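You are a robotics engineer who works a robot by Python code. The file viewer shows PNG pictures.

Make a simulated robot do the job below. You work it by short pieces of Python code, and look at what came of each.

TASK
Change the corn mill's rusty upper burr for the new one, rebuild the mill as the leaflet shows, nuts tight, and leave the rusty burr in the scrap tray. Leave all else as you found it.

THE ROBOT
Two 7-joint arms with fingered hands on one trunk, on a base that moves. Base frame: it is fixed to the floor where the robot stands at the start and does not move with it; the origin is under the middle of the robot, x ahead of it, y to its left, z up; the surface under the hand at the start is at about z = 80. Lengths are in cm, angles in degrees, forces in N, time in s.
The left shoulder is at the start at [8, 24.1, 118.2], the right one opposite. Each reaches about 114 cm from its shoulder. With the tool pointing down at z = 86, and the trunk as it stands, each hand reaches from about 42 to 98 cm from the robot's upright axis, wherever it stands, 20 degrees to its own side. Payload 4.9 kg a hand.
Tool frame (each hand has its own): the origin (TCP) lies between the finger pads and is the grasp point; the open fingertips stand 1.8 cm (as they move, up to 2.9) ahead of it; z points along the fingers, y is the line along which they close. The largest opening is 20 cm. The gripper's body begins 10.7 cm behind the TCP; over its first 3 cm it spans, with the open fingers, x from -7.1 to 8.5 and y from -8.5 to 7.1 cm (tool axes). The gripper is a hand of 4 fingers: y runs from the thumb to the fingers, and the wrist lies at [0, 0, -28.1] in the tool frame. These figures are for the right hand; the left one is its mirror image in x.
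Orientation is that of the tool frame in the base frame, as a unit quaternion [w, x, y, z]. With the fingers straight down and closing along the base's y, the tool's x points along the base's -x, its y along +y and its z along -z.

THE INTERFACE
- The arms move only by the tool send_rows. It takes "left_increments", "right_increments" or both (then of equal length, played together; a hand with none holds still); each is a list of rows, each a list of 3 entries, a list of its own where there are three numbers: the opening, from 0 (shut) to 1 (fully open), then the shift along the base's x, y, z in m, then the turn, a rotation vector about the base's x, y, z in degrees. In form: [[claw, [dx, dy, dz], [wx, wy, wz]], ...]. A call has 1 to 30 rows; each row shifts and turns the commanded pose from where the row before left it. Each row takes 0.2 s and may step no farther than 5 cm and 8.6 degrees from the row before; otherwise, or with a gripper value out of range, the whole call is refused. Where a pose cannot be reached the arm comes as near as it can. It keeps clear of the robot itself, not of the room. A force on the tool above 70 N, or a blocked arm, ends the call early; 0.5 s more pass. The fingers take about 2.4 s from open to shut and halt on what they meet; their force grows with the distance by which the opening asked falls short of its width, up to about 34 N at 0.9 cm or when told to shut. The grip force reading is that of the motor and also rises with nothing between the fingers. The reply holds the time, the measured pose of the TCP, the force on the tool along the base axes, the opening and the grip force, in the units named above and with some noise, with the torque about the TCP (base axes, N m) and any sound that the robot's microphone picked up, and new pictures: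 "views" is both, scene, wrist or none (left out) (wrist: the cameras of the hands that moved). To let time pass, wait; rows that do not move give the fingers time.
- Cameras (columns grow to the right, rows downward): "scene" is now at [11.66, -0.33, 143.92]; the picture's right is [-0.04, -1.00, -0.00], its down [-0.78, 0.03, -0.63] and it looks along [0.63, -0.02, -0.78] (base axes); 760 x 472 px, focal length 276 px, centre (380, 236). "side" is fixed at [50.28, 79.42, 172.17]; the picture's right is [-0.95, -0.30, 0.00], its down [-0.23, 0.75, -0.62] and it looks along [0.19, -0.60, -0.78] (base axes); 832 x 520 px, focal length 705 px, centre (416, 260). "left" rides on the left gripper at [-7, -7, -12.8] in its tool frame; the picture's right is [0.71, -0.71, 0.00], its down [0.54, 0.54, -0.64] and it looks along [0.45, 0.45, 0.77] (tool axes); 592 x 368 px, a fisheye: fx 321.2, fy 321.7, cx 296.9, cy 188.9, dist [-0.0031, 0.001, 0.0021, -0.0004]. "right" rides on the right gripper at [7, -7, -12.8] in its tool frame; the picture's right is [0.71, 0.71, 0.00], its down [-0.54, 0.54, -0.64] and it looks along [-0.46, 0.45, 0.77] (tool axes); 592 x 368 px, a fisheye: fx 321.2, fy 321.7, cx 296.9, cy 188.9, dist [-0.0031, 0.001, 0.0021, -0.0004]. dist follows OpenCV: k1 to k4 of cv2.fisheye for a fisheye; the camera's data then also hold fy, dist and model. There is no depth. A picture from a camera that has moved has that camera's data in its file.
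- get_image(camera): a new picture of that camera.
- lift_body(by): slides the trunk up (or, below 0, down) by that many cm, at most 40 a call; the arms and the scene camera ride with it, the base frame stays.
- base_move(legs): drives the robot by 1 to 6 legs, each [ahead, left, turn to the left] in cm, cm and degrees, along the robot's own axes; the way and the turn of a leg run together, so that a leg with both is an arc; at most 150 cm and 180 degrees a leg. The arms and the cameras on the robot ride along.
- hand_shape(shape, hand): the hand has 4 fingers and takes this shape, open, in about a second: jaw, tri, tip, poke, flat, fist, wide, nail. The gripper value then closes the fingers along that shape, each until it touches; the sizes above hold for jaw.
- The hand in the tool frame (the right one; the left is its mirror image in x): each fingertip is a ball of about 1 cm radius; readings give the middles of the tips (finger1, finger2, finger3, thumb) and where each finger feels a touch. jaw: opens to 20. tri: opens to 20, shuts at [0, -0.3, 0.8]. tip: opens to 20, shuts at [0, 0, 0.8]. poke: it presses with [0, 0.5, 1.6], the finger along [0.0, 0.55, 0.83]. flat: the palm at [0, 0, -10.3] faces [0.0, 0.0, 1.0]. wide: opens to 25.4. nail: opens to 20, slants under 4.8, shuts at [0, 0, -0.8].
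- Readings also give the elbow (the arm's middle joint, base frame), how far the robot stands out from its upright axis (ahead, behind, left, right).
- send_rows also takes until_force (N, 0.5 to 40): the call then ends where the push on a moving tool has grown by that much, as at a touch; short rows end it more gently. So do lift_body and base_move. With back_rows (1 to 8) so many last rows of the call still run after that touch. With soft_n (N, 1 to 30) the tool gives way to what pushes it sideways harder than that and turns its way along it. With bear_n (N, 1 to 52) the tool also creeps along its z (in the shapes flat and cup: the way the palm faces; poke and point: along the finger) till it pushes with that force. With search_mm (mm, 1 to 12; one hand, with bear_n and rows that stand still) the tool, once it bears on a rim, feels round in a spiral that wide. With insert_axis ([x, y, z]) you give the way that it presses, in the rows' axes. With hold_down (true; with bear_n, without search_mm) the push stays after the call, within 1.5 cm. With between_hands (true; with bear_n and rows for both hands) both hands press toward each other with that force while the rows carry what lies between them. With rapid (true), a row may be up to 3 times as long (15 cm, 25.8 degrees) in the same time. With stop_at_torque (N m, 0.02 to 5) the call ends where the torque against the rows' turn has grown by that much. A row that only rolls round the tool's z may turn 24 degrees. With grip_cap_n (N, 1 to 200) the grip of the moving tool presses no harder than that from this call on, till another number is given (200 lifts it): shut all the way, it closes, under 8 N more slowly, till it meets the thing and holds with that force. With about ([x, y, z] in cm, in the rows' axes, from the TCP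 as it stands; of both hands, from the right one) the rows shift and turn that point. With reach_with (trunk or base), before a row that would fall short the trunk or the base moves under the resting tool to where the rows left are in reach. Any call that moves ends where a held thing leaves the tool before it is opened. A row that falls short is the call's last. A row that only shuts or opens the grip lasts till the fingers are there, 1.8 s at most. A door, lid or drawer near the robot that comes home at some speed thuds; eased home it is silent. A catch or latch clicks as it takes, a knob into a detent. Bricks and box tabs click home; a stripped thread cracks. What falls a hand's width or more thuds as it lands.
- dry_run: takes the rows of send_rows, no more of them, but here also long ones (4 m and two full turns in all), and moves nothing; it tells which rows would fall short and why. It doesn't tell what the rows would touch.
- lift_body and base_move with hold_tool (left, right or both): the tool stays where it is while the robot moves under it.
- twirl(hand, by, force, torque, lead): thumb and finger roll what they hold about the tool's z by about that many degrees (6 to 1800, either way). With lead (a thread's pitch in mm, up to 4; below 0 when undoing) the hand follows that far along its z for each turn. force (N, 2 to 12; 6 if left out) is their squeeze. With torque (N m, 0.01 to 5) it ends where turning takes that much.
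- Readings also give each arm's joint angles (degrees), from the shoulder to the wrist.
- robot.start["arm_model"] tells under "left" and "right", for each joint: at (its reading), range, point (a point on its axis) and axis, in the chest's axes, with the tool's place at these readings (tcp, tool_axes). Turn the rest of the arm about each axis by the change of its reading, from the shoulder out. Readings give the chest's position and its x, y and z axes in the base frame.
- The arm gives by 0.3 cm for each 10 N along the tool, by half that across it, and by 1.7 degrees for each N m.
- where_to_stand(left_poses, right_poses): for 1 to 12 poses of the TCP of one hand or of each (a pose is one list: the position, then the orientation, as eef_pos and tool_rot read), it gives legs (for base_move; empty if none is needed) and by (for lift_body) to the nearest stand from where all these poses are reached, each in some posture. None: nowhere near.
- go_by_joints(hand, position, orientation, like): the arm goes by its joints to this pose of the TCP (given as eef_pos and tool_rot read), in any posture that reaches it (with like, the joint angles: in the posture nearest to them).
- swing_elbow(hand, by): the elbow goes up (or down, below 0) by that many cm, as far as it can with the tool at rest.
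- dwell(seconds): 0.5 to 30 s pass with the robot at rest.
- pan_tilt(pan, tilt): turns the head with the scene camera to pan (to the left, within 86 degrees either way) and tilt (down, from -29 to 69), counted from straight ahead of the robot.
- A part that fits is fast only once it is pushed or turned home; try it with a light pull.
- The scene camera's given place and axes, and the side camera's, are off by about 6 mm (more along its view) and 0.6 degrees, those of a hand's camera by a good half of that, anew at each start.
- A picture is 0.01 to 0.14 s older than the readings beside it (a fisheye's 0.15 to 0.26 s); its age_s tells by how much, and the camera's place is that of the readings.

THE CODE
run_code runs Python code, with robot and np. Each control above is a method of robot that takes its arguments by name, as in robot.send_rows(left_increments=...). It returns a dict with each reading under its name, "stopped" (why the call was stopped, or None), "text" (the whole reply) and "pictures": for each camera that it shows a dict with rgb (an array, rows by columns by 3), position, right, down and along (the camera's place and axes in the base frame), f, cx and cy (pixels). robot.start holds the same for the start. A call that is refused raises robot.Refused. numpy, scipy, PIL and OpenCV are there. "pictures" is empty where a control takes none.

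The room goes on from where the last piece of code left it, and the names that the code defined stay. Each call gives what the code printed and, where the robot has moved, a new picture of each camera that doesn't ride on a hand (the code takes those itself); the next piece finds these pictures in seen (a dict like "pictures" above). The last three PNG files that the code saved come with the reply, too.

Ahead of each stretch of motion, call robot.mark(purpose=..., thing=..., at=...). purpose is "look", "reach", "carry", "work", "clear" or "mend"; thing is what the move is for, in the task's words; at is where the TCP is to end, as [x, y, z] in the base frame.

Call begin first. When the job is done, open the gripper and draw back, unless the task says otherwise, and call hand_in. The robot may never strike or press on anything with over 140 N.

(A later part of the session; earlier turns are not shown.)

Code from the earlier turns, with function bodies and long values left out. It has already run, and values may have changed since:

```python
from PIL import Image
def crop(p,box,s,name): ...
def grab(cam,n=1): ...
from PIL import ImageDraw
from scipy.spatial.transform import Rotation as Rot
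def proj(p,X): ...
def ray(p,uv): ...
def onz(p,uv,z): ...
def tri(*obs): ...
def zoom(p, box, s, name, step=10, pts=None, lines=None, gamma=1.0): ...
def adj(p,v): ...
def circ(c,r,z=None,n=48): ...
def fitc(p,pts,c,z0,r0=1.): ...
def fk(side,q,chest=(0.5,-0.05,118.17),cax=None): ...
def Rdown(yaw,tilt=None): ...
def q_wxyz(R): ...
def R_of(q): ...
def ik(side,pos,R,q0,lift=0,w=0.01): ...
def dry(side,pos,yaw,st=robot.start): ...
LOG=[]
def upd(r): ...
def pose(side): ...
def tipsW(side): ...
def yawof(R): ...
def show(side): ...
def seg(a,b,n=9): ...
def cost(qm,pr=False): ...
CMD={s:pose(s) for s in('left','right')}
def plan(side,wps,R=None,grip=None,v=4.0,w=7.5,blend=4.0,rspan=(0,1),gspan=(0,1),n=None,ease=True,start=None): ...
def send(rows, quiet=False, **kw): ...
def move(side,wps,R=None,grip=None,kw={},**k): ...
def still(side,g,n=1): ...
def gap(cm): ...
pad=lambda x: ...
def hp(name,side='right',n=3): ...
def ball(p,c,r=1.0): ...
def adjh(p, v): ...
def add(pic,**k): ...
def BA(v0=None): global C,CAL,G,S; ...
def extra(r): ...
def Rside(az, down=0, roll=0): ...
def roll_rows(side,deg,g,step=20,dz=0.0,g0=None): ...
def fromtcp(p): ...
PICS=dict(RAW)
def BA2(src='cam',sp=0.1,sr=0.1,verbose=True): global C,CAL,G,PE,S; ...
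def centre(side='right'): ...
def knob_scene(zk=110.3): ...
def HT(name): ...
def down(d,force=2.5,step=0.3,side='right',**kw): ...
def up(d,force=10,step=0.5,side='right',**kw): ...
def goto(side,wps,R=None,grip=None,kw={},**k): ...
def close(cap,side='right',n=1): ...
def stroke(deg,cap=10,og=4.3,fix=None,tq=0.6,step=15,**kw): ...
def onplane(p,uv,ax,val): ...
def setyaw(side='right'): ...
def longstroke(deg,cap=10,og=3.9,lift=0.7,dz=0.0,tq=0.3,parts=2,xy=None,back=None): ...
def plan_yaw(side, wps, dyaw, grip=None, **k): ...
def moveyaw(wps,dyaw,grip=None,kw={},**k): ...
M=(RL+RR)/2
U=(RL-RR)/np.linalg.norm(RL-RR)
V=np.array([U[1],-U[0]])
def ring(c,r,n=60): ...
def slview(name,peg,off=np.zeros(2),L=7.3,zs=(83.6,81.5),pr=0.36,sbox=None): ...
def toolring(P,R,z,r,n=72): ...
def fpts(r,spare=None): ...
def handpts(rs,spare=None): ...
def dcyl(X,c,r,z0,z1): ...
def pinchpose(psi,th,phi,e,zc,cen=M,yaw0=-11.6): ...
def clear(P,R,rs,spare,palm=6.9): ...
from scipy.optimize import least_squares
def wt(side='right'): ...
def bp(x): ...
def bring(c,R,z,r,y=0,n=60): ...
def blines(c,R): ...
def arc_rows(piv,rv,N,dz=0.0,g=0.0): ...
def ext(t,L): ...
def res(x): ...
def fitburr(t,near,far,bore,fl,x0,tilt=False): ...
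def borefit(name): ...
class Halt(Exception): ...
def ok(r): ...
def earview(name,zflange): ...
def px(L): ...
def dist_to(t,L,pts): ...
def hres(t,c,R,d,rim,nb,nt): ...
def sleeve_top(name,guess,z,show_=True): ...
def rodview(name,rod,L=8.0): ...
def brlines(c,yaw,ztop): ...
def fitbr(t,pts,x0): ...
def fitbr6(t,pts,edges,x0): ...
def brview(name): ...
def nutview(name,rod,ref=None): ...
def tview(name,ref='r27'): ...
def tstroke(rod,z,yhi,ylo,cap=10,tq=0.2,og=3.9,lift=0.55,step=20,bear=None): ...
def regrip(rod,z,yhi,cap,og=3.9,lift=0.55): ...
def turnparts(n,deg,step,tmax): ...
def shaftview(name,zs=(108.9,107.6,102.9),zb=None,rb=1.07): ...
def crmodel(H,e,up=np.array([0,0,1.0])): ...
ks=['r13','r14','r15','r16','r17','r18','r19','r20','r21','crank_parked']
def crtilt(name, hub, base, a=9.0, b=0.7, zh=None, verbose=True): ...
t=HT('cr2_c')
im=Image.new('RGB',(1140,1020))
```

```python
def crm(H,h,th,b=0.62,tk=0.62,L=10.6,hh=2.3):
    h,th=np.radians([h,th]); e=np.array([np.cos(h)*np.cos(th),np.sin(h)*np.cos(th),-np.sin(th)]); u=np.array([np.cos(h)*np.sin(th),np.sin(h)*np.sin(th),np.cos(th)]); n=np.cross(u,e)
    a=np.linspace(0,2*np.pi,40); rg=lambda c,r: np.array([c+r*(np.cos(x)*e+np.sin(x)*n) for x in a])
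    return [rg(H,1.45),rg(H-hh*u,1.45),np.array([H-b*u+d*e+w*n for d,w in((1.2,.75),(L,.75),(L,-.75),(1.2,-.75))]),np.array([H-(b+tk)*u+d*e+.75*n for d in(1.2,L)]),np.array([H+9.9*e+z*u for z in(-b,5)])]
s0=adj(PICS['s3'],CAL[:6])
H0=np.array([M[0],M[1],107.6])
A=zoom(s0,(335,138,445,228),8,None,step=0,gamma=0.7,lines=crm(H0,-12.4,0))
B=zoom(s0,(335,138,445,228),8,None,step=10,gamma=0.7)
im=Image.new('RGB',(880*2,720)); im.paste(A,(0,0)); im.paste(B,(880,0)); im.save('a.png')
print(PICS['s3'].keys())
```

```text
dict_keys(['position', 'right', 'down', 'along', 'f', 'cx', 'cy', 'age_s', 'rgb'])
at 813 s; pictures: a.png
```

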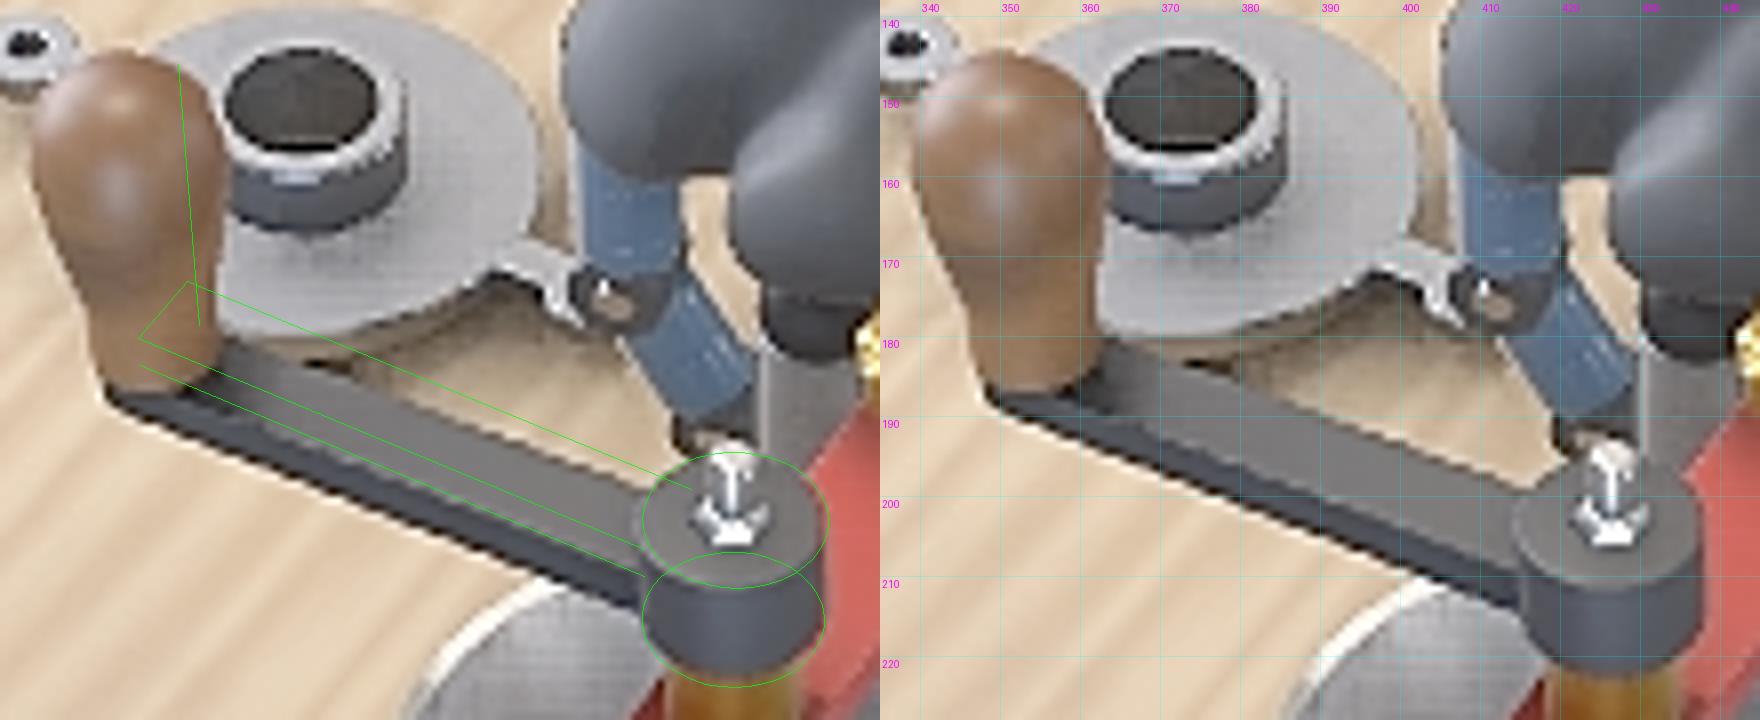

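```python
for a,b in((9.2,1.1),(9.5,1.1),(9.8,1.1)):
    print(a,b)
    crtilt('r13',(297.5,133),(297,225),a,b,107.65); crtilt('r14',(301.5,177.5),(298,269.5),a,b,107.65); crtilt('cr2_a',(299.7,127.3),(297.5,225.3),a,b,82.45); crtilt('cr2_b',(305.3,185.3),(299.3,280),a,b,82.5)
    crtilt('cr2_c',(305.5,185.8),(299.3,276.5),a,b,85.58+0.37)
print(PICS['cr2_c']['tcp'][0])
```

```text
9.2 1.1
r13 hub [ 67.22  21.71 107.65] heading -12.2 tilt -0.1
r14 hub [ 67.15  21.8  107.65] heading -12.9 tilt 0.5
cr2_a hub [ 67.27 -20.08  82.45] heading -12.5 tilt -2.4
cr2_b hub [ 67.63 -20.07  82.5 ] heading -13.3 tilt -2.4
cr2_c hub [ 67.7  -19.98  85.95] heading -13.3 tilt -0.2
9.5 1.1
r13 hub [ 67.22  21.71 107.65] heading -12.2 tilt 1.5
r14 hub [ 67.15  21.8  107.65] heading -12.9 tilt 1.7
cr2_a hub [ 67.27 -20.08  82.45] heading -12.5 tilt -0.7
cr2_b hub [ 67.63 -20.07  82.5 ] heading -13.2 tilt -1.2
cr2_c hub [ 67.7  -19.98  85.95] heading -13.3 tilt 0.9
9.8 1.1
r13 hub [ 67.22  21.71 107.65] heading -12.2 tilt 2.9
r14 hub [ 67.15  21.8  107.65] heading -12.8 tilt 2.8
cr2_a hub [ 67.27 -20.08  82.45] heading -12.5 tilt 0.9
cr2_b hub [ 67.63 -20.07  82.5 ] heading -13.2 tilt -0.0
cr2_c hub [ 67.7  -19.98  85.95] heading -13.2 tilt 2.1
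[ 67.45 -20.06  85.58]
at 813 s; pictures: none, as the robot has not moved
```

```python
Rc=Rdown(-55.8,tilt=1.6*np.array([-0.225,-0.974,0]))
robot.mark(purpose='carry',thing='crank',at=[67.0,21.77,107.3])
try:
    ok(move('right',[[67.4,-20,98],[67.2,-2,113.5],[66.99,21.77,113.5],[66.99,21.77,111.5]],Rc,0.0,v=3.6,blend=[8,9,1.5]))
except Halt as e: print('HALT',e)
def crview(name):
    hp(name,n=4); t=HT(name); c=centre(); P,R=pose('right')
    s=grab('side',6); PICS['s_'+name]=s; sa=adj(s,CAL[:6])
    ln=[ring([M[0],M[1],108.9],0.35),ring([M[0],M[1],107.6],0.55),ring([M[0],M[1],105.35],1.07),ring([M[0],M[1],P[2]+0.37],1.45),ring([M[0],M[1],P[2]+0.37],0.6),ring([M[0],M[1],P[2]-1.95],1.45)]
    A=zoom(t,(265,95,340,295),5,None,step=5,lines=ln,gamma=0.75)
    u,v=proj(sa,[[M[0],M[1],108.9]])[0]
    B=zoom(sa,(335,120,450,240),8,None,step=5,lines=ln,gamma=0.7)
    im=Image.new('RGB',(375+920,1000)); im.paste(A,(0,0)); im.paste(B,(375,0)); im.save('a.png')
    print('hand',proj(t,[[M[0],M[1],z] for z in(105.35,107.6,108.9,P[2]+0.37)]).round(1).tolist(),'side',proj(sa,[[M[0],M[1],z] for z in(105.35,107.6,108.9,P[2]+0.37)]).round(1).tolist())
crview('cr2_d')
zoom(HT('cr2_d'),(270,100,340,210),9,'b.png',step=5,gamma=0.7)
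```

```text
right t 817.1 pos [ 67.12  21.87 111.39] yaw -55.8 z [ 0.03  -0.002 -1.   ] F [0.2, -0.5, -1.3] T [0.03, 0.07, 0.01] gap 2.07 grip 30.3 stop None
   tips [[0.95, -1.28, 0.07], [0.38, 2.88, 0.93], [-1.55, 0.0, 0.64], [0.06, -1.17, 0.46]] q [-3.3, 91.2, -81.9, 73.6, 87.0, -97.7, 42.4] {'right_touch': [None, [0.29, 2.15, 0.81], [-0.91, 0.29, 0.62], [0.24, -0.74, 0.35]]}
   cmd-meas [-0.13 -0.1   0.11]
    ["right joints allow a turn about the tool's z of: [130.0, -210.0]"]
   centre tool [0.41 0.8 ] r 2.09 world [ 67.56  22.66 110.88]
hand [[301.1, 121.5], [301.8, 139.5], [302.2, 151.7], [303.5, 184.1]] side [[426.7, 215.1], [427.0, 203.0], [427.1, 195.7], [427.5, 179.1]]
at 817 s; pictures: scene, side, a.png, b.png
```

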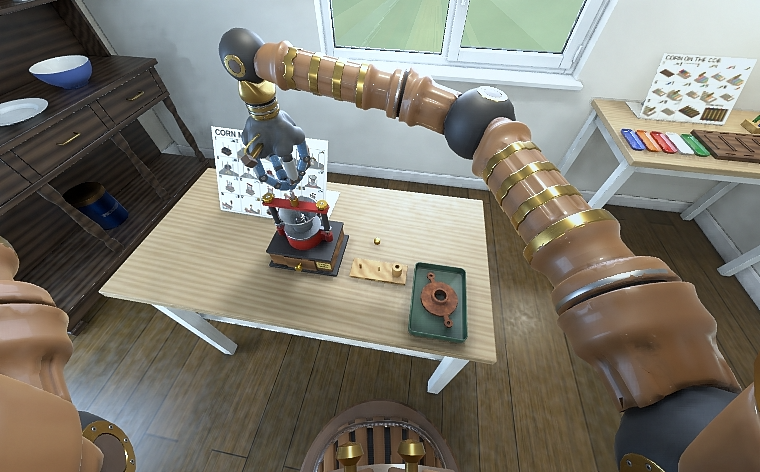

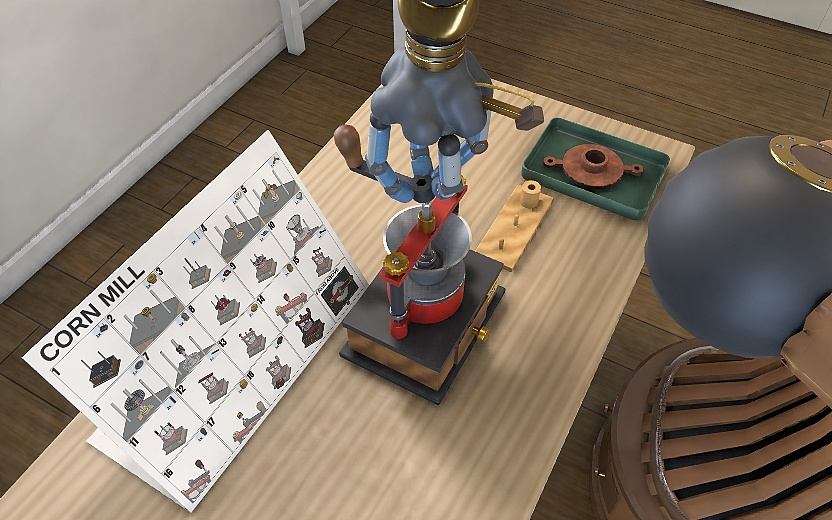

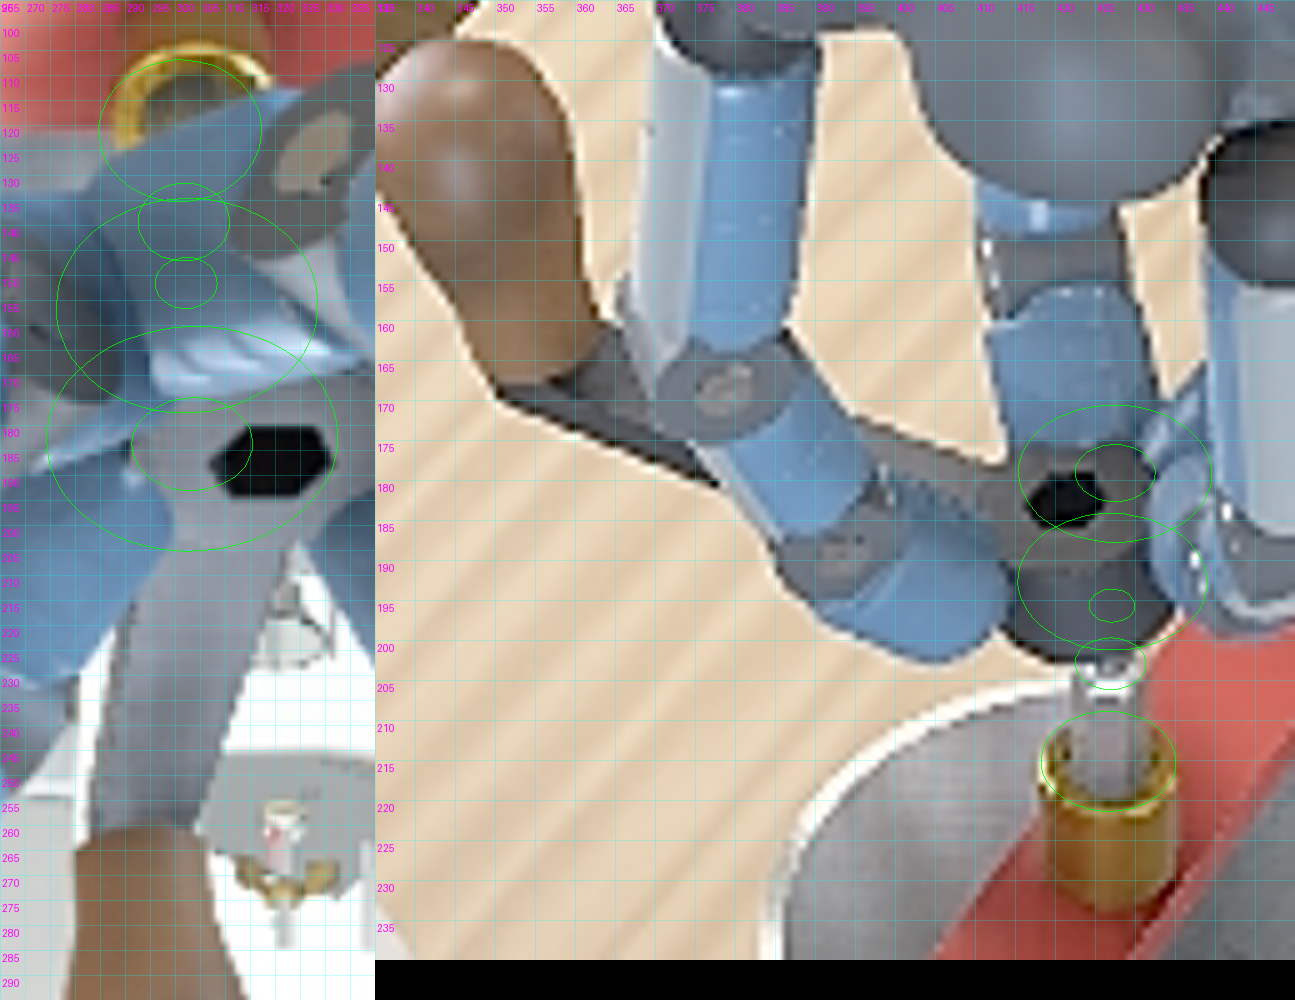

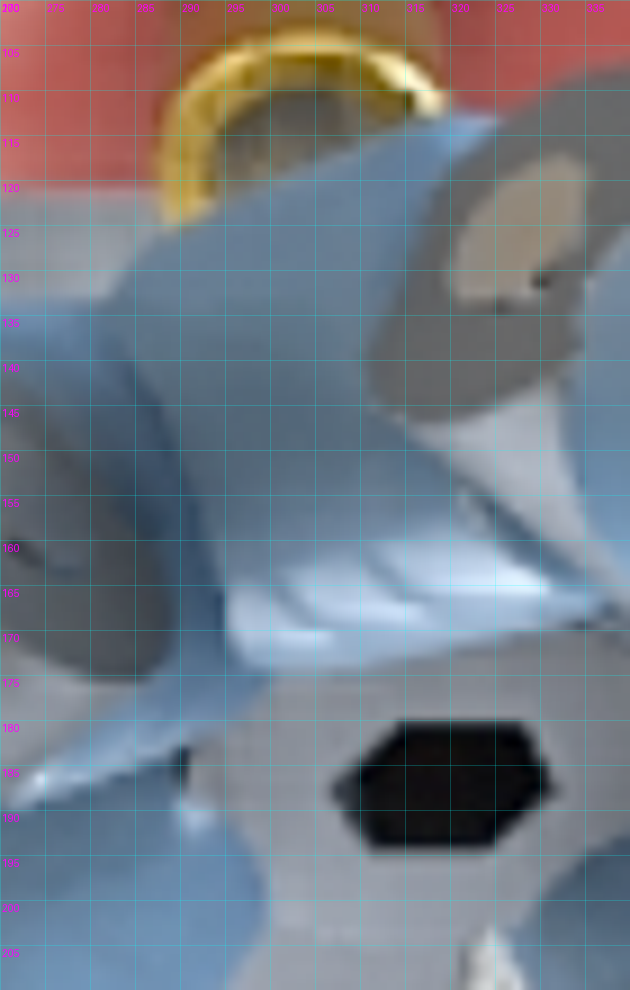

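```python
def crR(h,th,ro): return Rot.from_euler('ZYX',[h,th,ro],degrees=True)
s0=adj(PICS['s3'],CAL[:6]); R0=crR(-12.4,1.7,0)
H0=onz(s0,(426.1,202.6),107.65); print(H0)
ball=least_squares(lambda x:proj(s0,[H0+R0.apply([x[0],0,x[1]])])[0]-np.array([351.2,156.5]),[10.5,3.5]).x
cor=least_squares(lambda x:proj(s0,[H0+R0.apply([x[0],0.75,x[1]])])[0]-np.array([348.3,188.2]),[11,-1.8]).x
print(ball,cor)
t=HT('cr2_d'); sa=adj(PICS['s_cr2_d'],CAL[:6])
im=Image.new('RGB',(3*400,900))
for i,k in enumerate(['r14','cr2_c','cr2_d']): im.paste(zoom(HT(k),(260,170,340,350+0),5,None,step=10,gamma=0.8),(400*i,0))
im.save('a.png')
zoom(sa,(325,115,445,215),10,'b.png',step=5,gamma=0.6)
```

```text
[ 67.33696025  21.88482757 107.65      ]
[10.7593855   3.07288721] [11.30421094 -2.12736997]
at 817 s; pictures: a.png, b.png
```

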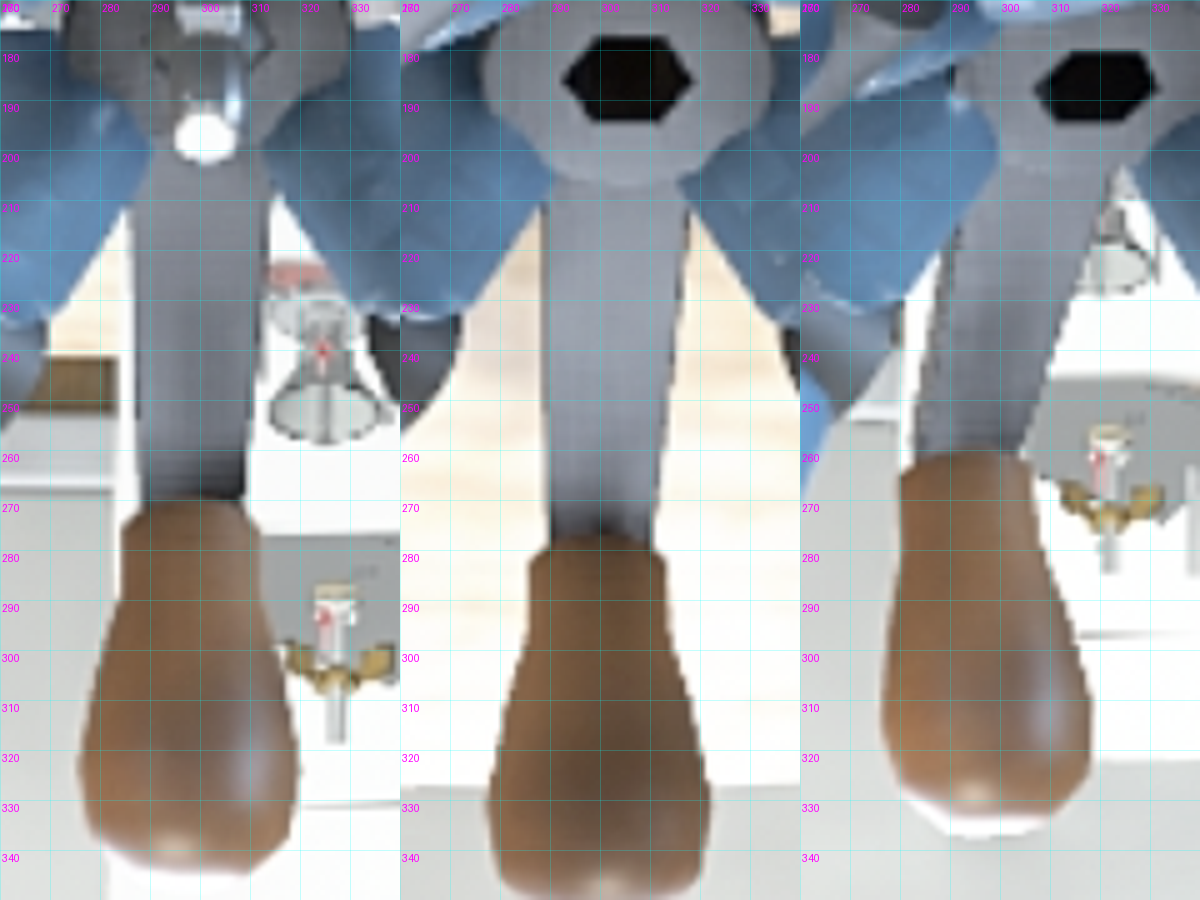

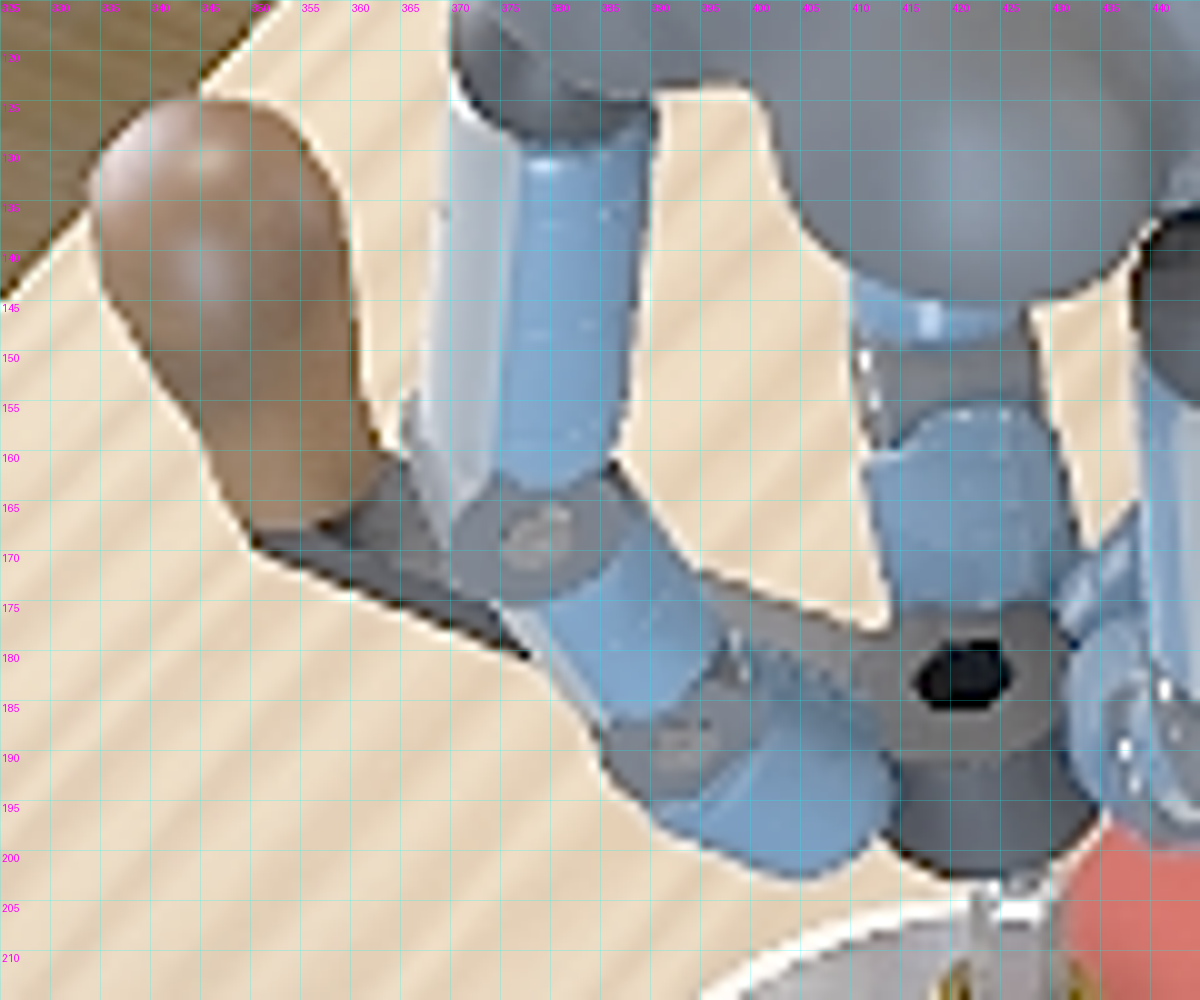

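```python
t14=HT('r14'); H14=onz(t14,(301.5,177.5),107.65); R14=crR(-12.7,1.7,0)
print(proj(t14,[H14+R14.apply(p) for p in ([9.5,0,-1.1],[ball[0],0,ball[1]])]))
offb=np.array([297.8,324])-proj(t14,[H14+R14.apply([ball[0],0,ball[1]])])[0]; offk=np.array([298,269.5])-proj(t14,[H14+R14.apply([9.5,0,-1.1])])[0]
def crfit(name,hh,hk,hb,sh,sc,sb):
    t=HT(name); sa=adj(PICS['s_'+name],CAL[:6])
    def f(x):
        H=x[:3]; R=crR(*x[3:]); r=[]
        if hh: r+=list(proj(t,[H])[0]-hh)
        if hk: r+=list(proj(t,[H+R.apply([9.5,0,-1.1])])[0]+offk-hk)
        if hb: r+=list((proj(t,[H+R.apply([ball[0],0,ball[1]])])[0]+offb-hb)*[1,0.4])
        if sh: r+=list(proj(sa,[H])[0]-sh)
        if sc: r+=list(proj(sa,[H+R.apply([cor[0],0.75,cor[1]])])[0]-sc)
        if sb: r+=list(proj(sa,[H+R.apply([ball[0],0,ball[1]])])[0]-sb)
        return np.array(r)
    o=least_squares(f,[M[0],M[1],PICS[name]['tcp'][0][2]+0.3,-12,0,0]); x=o.x
    print('hub top',x[:3].round(2),'head/tilt/roll',x[3:].round(1),'bottom',(x[:3]+crR(*x[3:]).apply([0,0,-2.3])).round(2),'res',o.fun.round(1)); return x
xc=crfit('cr2_d',(319.2,187.3),(292.5,260),(297.4,314),(421.3,182.5),(349.8,169.7),(346.3,137.3))
```

```text
[[298.3800408  269.48446727]
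 [298.17704078 327.9138294 ]]
hub top [ 67.74  22.6  111.61] head/tilt/roll [-18.4   7.1  -7.7] bottom [ 67.38  22.39 109.35] res [-0.1  0.4  0.1  0.5 -0.2 -0.2  0.4  0.7  0.1 -0.   0.2  0.7]
at 817 s; pictures: none, as the robot has not moved
```

```python
robot.mark(purpose='mend',thing='crank',at=[66.6,21.2,110.2])
def crcorr(x,name,tgt,ori=(-11.5,0.3,0),N=3,g=0.0):
    # rows that bring the hub's bottom centre to tgt and the crank to ori
    P,Rm=PICS[name]['tcp']; Rc=crR(*x[3:]); B=x[:3]+Rc.apply([0,0,-2.3])
    Q=crR(*ori)*Rc.inv(); rv=Q.as_rotvec(); rows=[]; Pp=P; 
    for s_ in np.linspace(0,1,N+1)[1:]:
        Pn=B+Rot.from_rotvec(rv*s_).apply(P-B)+(np.array(tgt)-B)*s_
        rows.append([g,((Pn-Pp)/100).tolist(),(np.degrees(rv)/N).tolist()]); Pp=Pn
    print('to',Pp.round(2),'rot',np.degrees(rv).round(1)); return rows
T0=M+0.06*V+0.08*U
try:
    ok(send({'right':crcorr(xc,'cr2_d',[T0[0],T0[1],109.35])},until_force=5,quiet=True))
    r=down(1.4,force=3,step=0.35)
except Halt as e: print('HALT',e)
crview('cr2_e')
```

```text
to [ 66.82  21.18 111.27] rot [ 5.7 -8.5  6.4]
right t 819.5 pos [ 66.74  20.95 110.1 ] yaw -49.7 z [ 0.168  0.107 -0.98 ] F [-0.3, 0.2, -2.1] T [0.01, 0.08, 0.02] gap 2.01 grip 30.1 stop None
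   tips [[1.02, -1.12, 0.12], [0.2, 2.79, 0.87], [-1.55, 0.0, 0.64], [-0.01, -1.14, 0.52]] q [3.2, 89.1, -82.2, 87.2, 79.4, -90.4, 42.6] {'right_touch': [None, [0.19, 2.19, 0.77], [-0.99, 0.23, 0.56], [0.3, -0.76, 0.54]]}
   cmd-meas [-0.05  0.13 -0.12]
    ["right joints allow a turn about the tool's z of: [130.0, -210.0]"]
   centre tool [0.32 0.79] r 2.01 world [ 67.22  21.75 109.72]
hand [[307.5, 126.3], [313.3, 150.0], [317.1, 165.7], [322.3, 187.1]] side [[426.7, 215.1], [427.0, 203.0], [427.1, 195.7], [427.3, 186.7]]
at 819 s; pictures: scene, side, a.png
```

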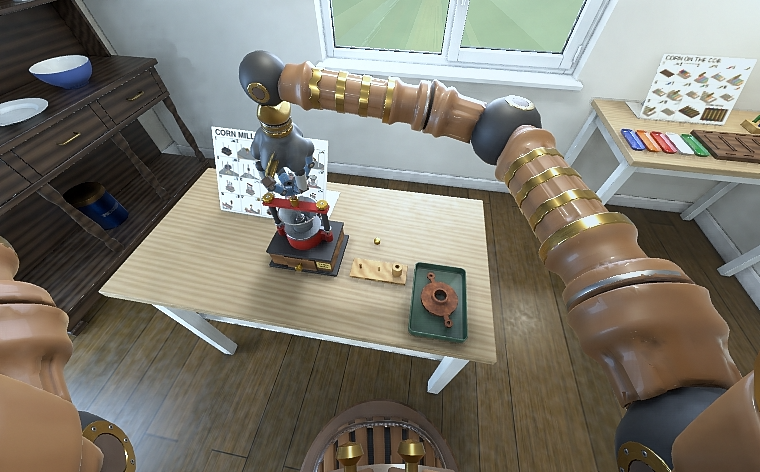

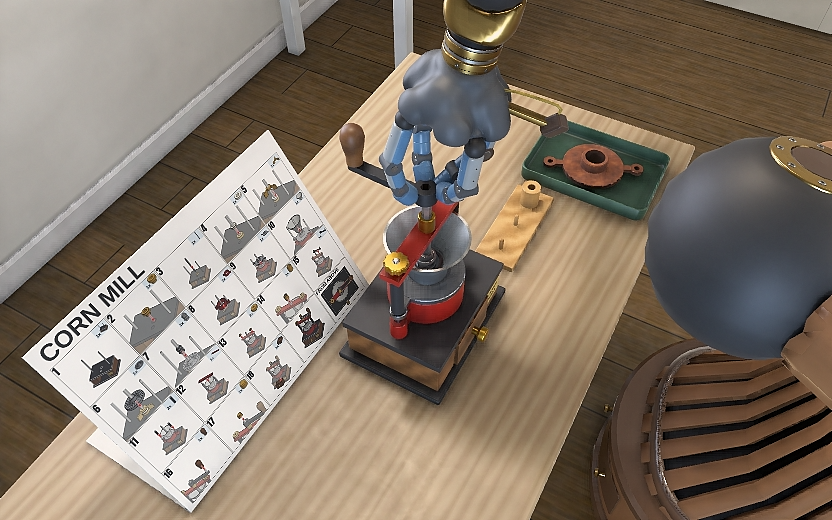

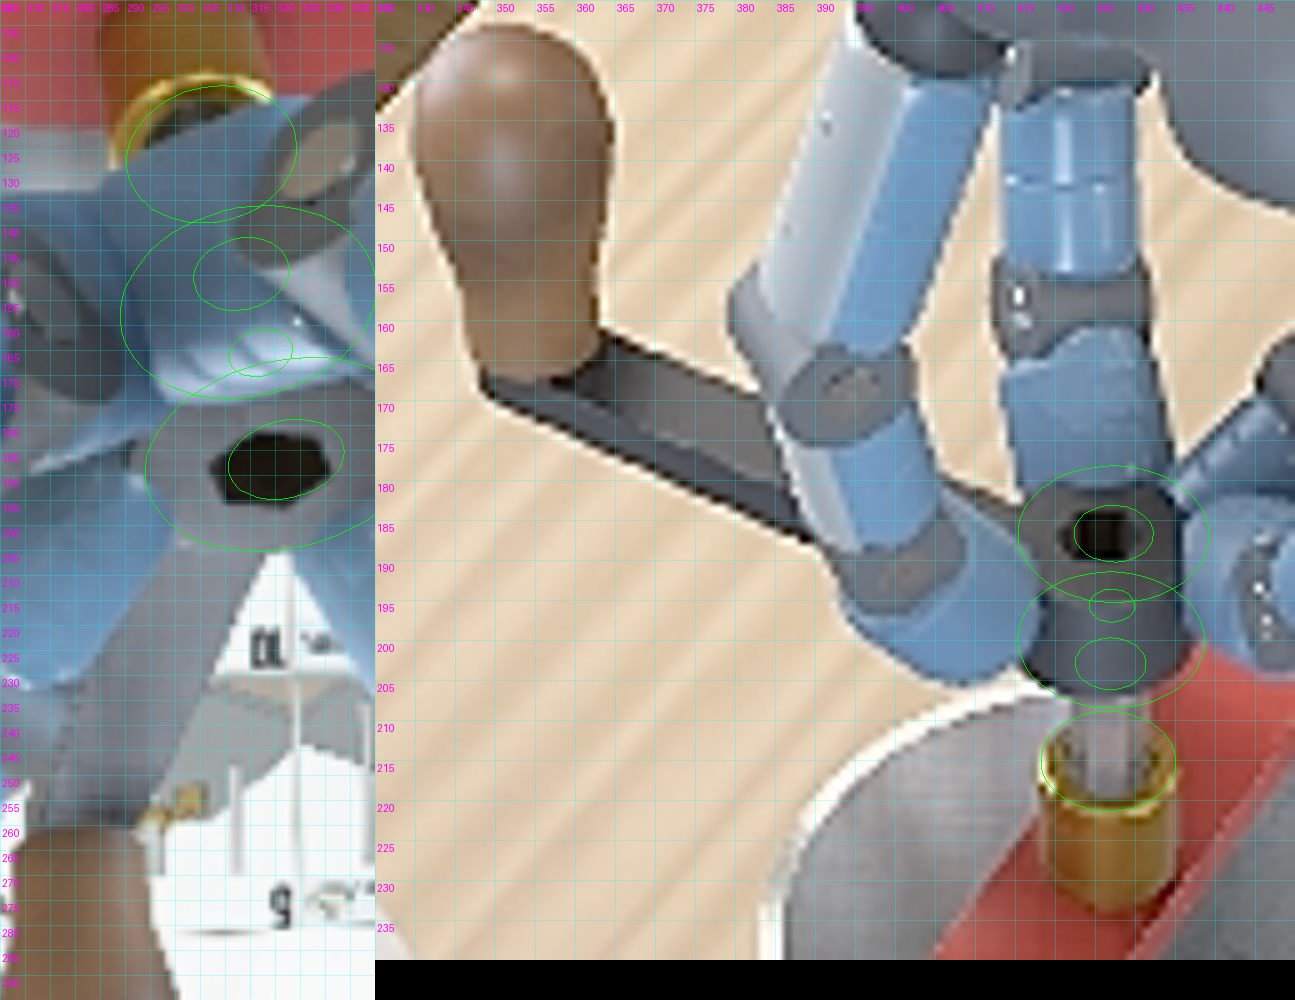

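```python
A=zoom(HT('cr2_e'),(245,170,345,345),5.5,None,step=5,gamma=0.7)
B=zoom(adj(PICS['s_cr2_e'],CAL[:6]),(335,118,445,214),10,None,step=5,gamma=0.6)
im=Image.new('RGB',(550+1100,962)); im.paste(A,(0,0)); im.paste(B,(550,0)); im.save('a.png')
```

```text
at 819 s; pictures: a.png
```

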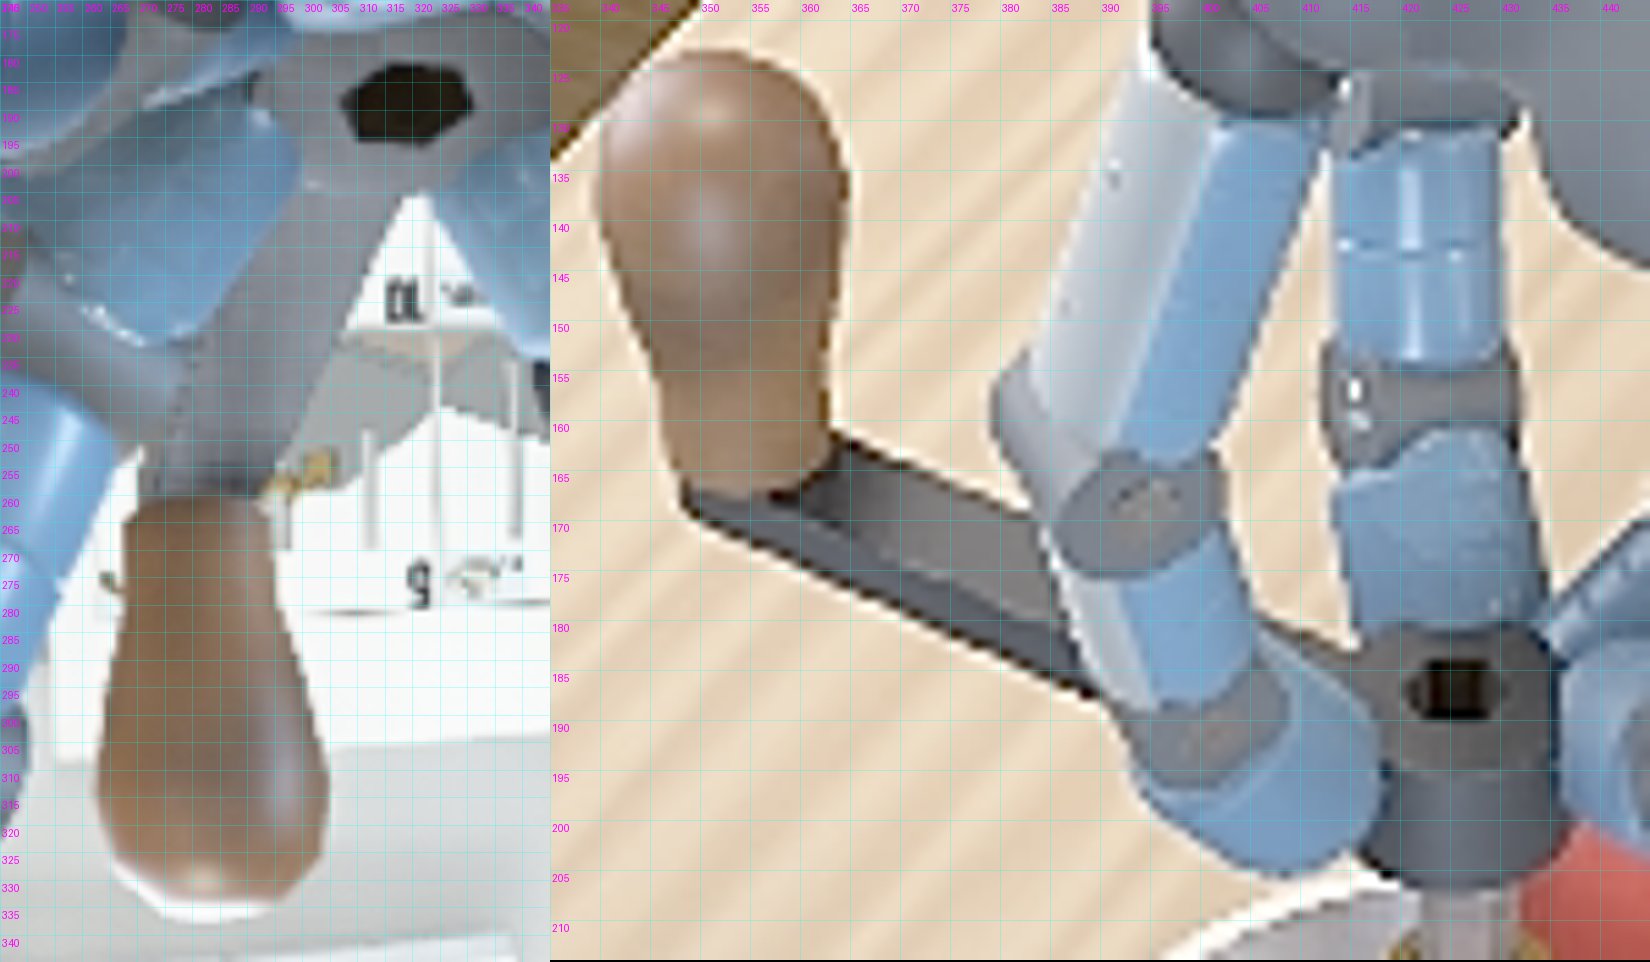

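```python
xc=crfit('cr2_e',(319,189),(281,259.3),(283.7,313.5),(425.4,187),(348.5,169.6),(352,135.5))
t=HT('cr2_e'); print('bush ring pred',ext(t,ring([M[0],M[1],105.35],1.07)).round(1))
zoom(t,(275,80,345,150),10,'a.png',step=5,gamma=0.7,lines=[ring([M[0],M[1],105.35],1.07),ring([M[0],M[1],102.9],1.07)])
```

```text
hub top [ 67.6   21.73 110.25] head/tilt/roll [-16.9   1.4   0.2] bottom [ 67.55  21.75 107.95] res [-0.1 -0.   0.7 -0.6  0.1 -0.9 -0.6 -0.5  0.3 -1.4  0.3 -0.1]
bush ring pred [290.4 324.4 112.2 139.6]
at 819 s; pictures: a.png
```

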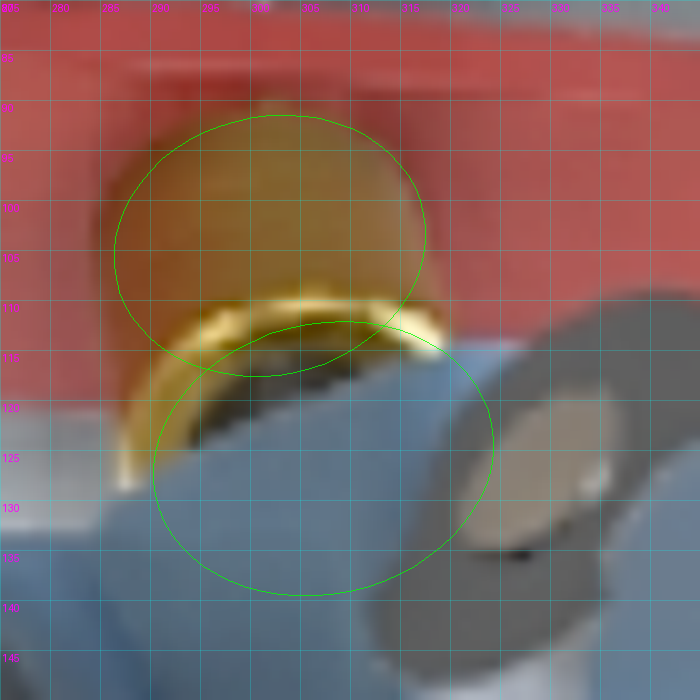

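```python
B=xc[:3]+crR(*xc[3:]).apply([0,0,-2.3]); tg=B.copy(); tg[:2]+=-0.12*V; tg[2]-=0.1
try:
    ok(send({'right':crcorr(xc,'cr2_e',tg,ori=(-12,0.2,0),N=2)},until_force=5,quiet=True))
    robot.mark(purpose='carry',thing='crank',at=[66.7,21.1,107.4])
    r=down(2.8,force=4,step=0.3)
except Halt as e: print('HALT',e)
crview('cr2_f')
```

```text
to [ 66.65  20.92 109.99] rot [-0.5 -1.1  4.9]
right t 823.5 pos [ 66.6   21.07 107.19] yaw -44.8 z [ 0.185  0.111 -0.976] F [1.2, -1.6, 0.3] T [-0.06, 0.0, -0.05] gap 2.07 grip 30.1 stop None
   tips [[0.98, -1.15, 0.1], [0.63, 2.88, 0.91], [-1.46, 0.29, 0.57], [-0.03, -1.06, 0.4]] q [3.8, 87.2, -84.2, 88.5, 76.9, -88.1, 38.6] {'right_touch': [None, [0.57, 2.36, 0.82], [-0.83, 0.49, 0.54], None]}
   cmd-meas [ 0.01 -0.02 -0.11]
    ["right joints allow a turn about the tool's z of: [150.0, -210.0]"]
   centre tool [0.51 0.86] r 2.03 world [ 66.91  22.09 106.86]
hand [[312.5, 160.1], [318.9, 190.8], [323.1, 211.2], [318.8, 190.2]] side [[426.7, 215.1], [427.0, 203.0], [427.1, 195.7], [427.0, 203.2]]
at 823 s; pictures: scene, side, a.png
```

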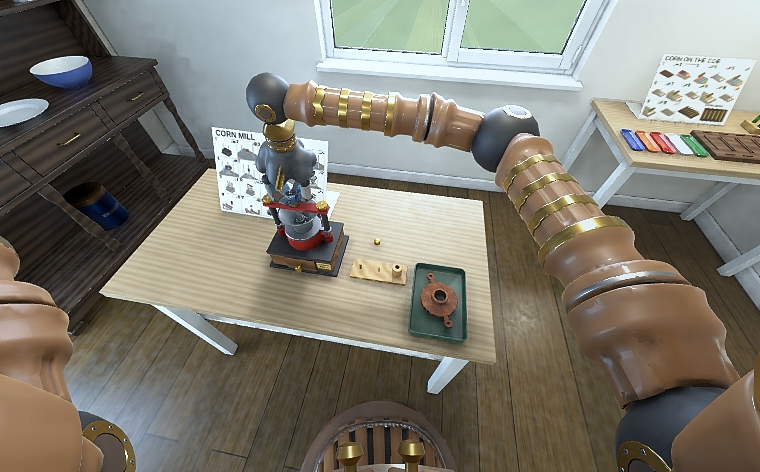

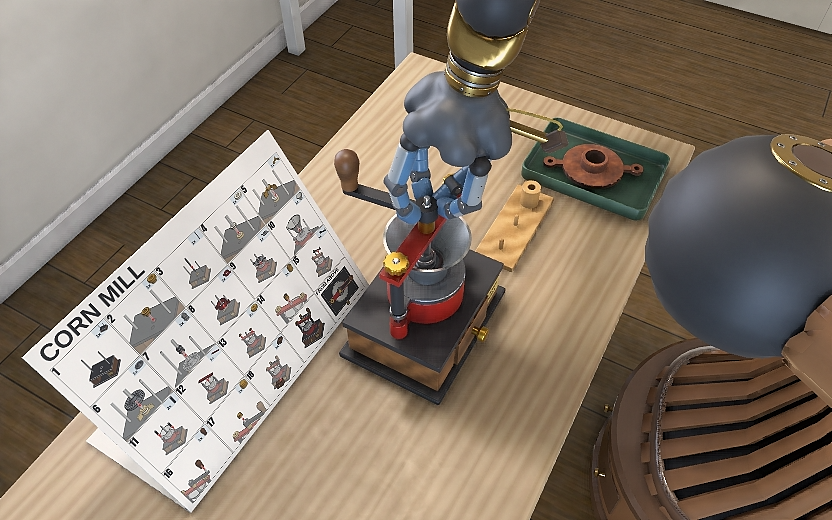

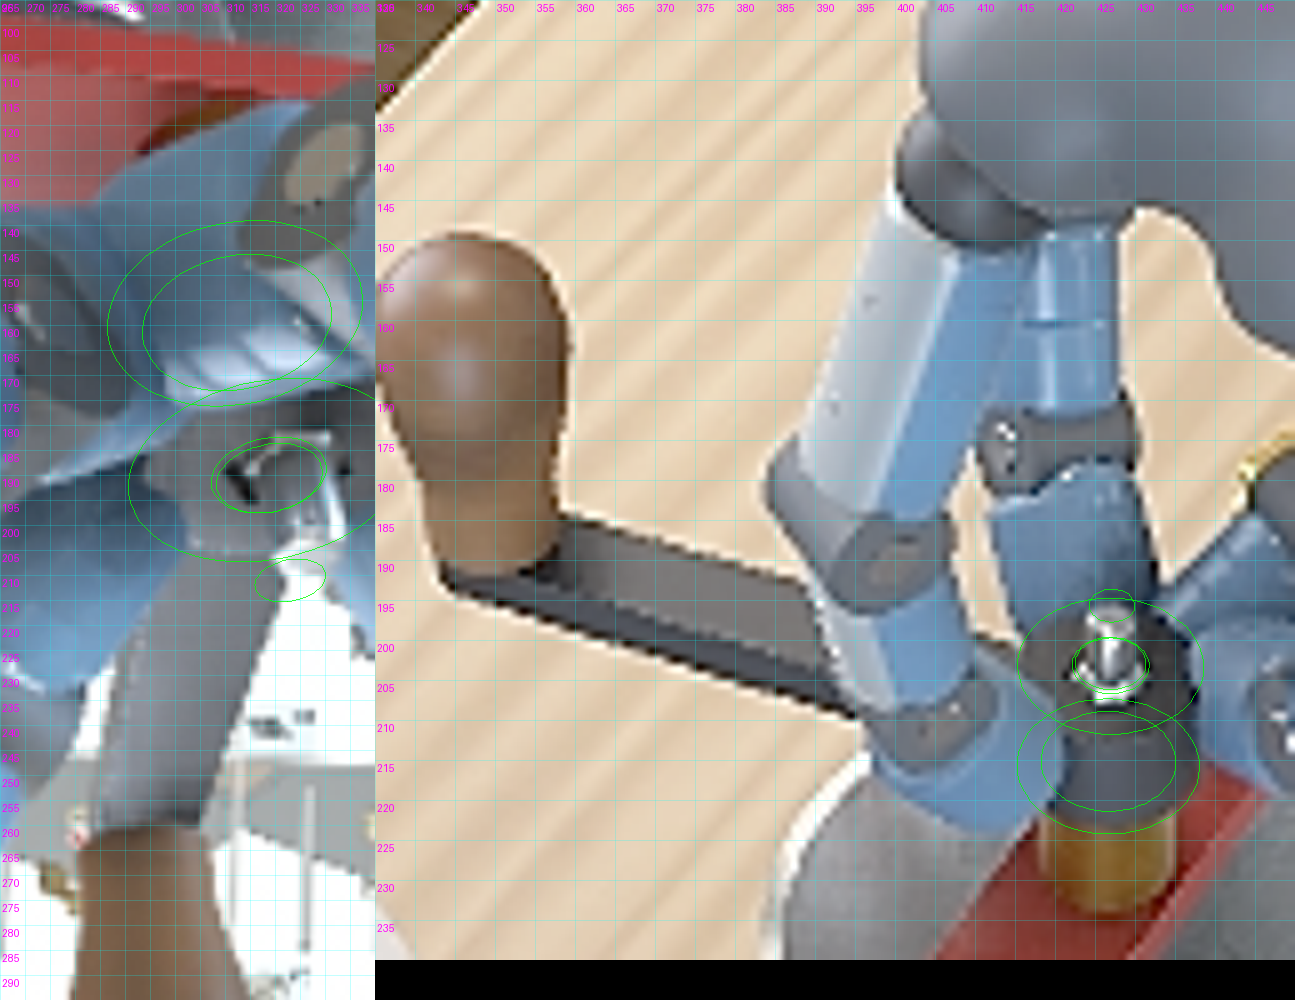

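```python
try:
    robot.mark(purpose='clear',thing='crank',at=[66.2,20.8,113])
    ok(send({'right':still('right',gap(5.0),1)},quiet=True)); show('right')
    P,Rm=pose('right'); CMD['right']=(P,Rm)
    ok(move('right',[[66.6,21.1,110],[66.4,20.5,114.5]],Rdown(-50),gap(5.0),kw=dict(quiet=True,until_force=10),v=3.0,rspan=(0.3,1.0),blend=1.5))
    robot.mark(purpose='reach',thing='cap nut',at=[70.55,-0.7,82.0])
    ok(move('right',[[66.5,12,115],[70,0,106],[70.55,-0.7,96],[70.55,-0.7,86]],Rdown(0),gap(4.0),v=4.5,blend=[4,6,5],rspan=(0.3,0.9)))
except Halt as e: print('HALT',e)
hp('cap2_a',n=4); t=HT('cap2_a')
s=grab('side',8); PICS['s_crank2']=s
box=(335,138,475,250)
im=Image.new('RGB',(840*2,672)); im.paste(zoom(PICS['s3'],box,6,None,step=10,gamma=0.75),(0,0)); im.paste(zoom(s,box,6,None,step=10,gamma=0.75),(840,0)); im.save('b.png')
im=Image.new('RGB',(760*2,760)); im.paste(zoom(t,(255,95,350,190),8,None,step=5,lines=[ring([70.55,-0.7,80.15],1.1),ring([70.55,-0.7,82.25],1.1)]),(0,0)); im.paste(zoom(PICS['cap_parked'],(255,95,350,190),8,None,step=5),(760,0)); im.save('a.png')
for i in (10,11,12,13,17,18,19,20): print(i,[l for l in LOG[i]['text'].split('\n') if not l.startswith(('left_','right_','time_s','trunk','robot x','stands','chest','head pan','right joints'))])
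```

```text
right t 825.2 pos [ 66.66  21.1  107.13] yaw -44.8 z [ 0.187  0.11  -0.976] F [0.2, -0.1, 0.2] T [0.02, -0.03, 0.01] gap 5.01 grip 0.1 stop None
   tips [[3.35, -0.07, 0.71], [0.04, 3.47, 0.81], [-3.46, 0.08, 0.83], [-0.07, -3.46, 0.84]] q [3.8, 87.1, -84.3, 88.7, 76.8, -88.0, 38.7] {}
right t 831.8 pos [70.35 -0.8  86.15] yaw -0.2 z [-0.006 -0.008 -1.   ] F [-0.2, -1.3, 0.3] T [0.01, 0.01, -0.03] gap 3.94 grip 0.0 stop None
   tips [[2.98, -0.05, 0.85], [0.03, 3.01, 0.82], [-2.98, 0.07, 0.9], [0.02, -3.02, 0.79]] q [21.8, 74.6, -96.3, 85.2, 75.1, -83.0, -24.6] {}
   cmd-meas [ 0.2   0.1  -0.15]
    ["right joints allow a turn about the tool's z of: [220.0, -150.0]"]
10 []
11 []
12 ['fingers rolled: -35.0', 'strokes: 1']
13 []
17 []
18 []
19 ['heard: pop']
20 []
at 832 s; pictures: scene, side, b.png, a.png
```

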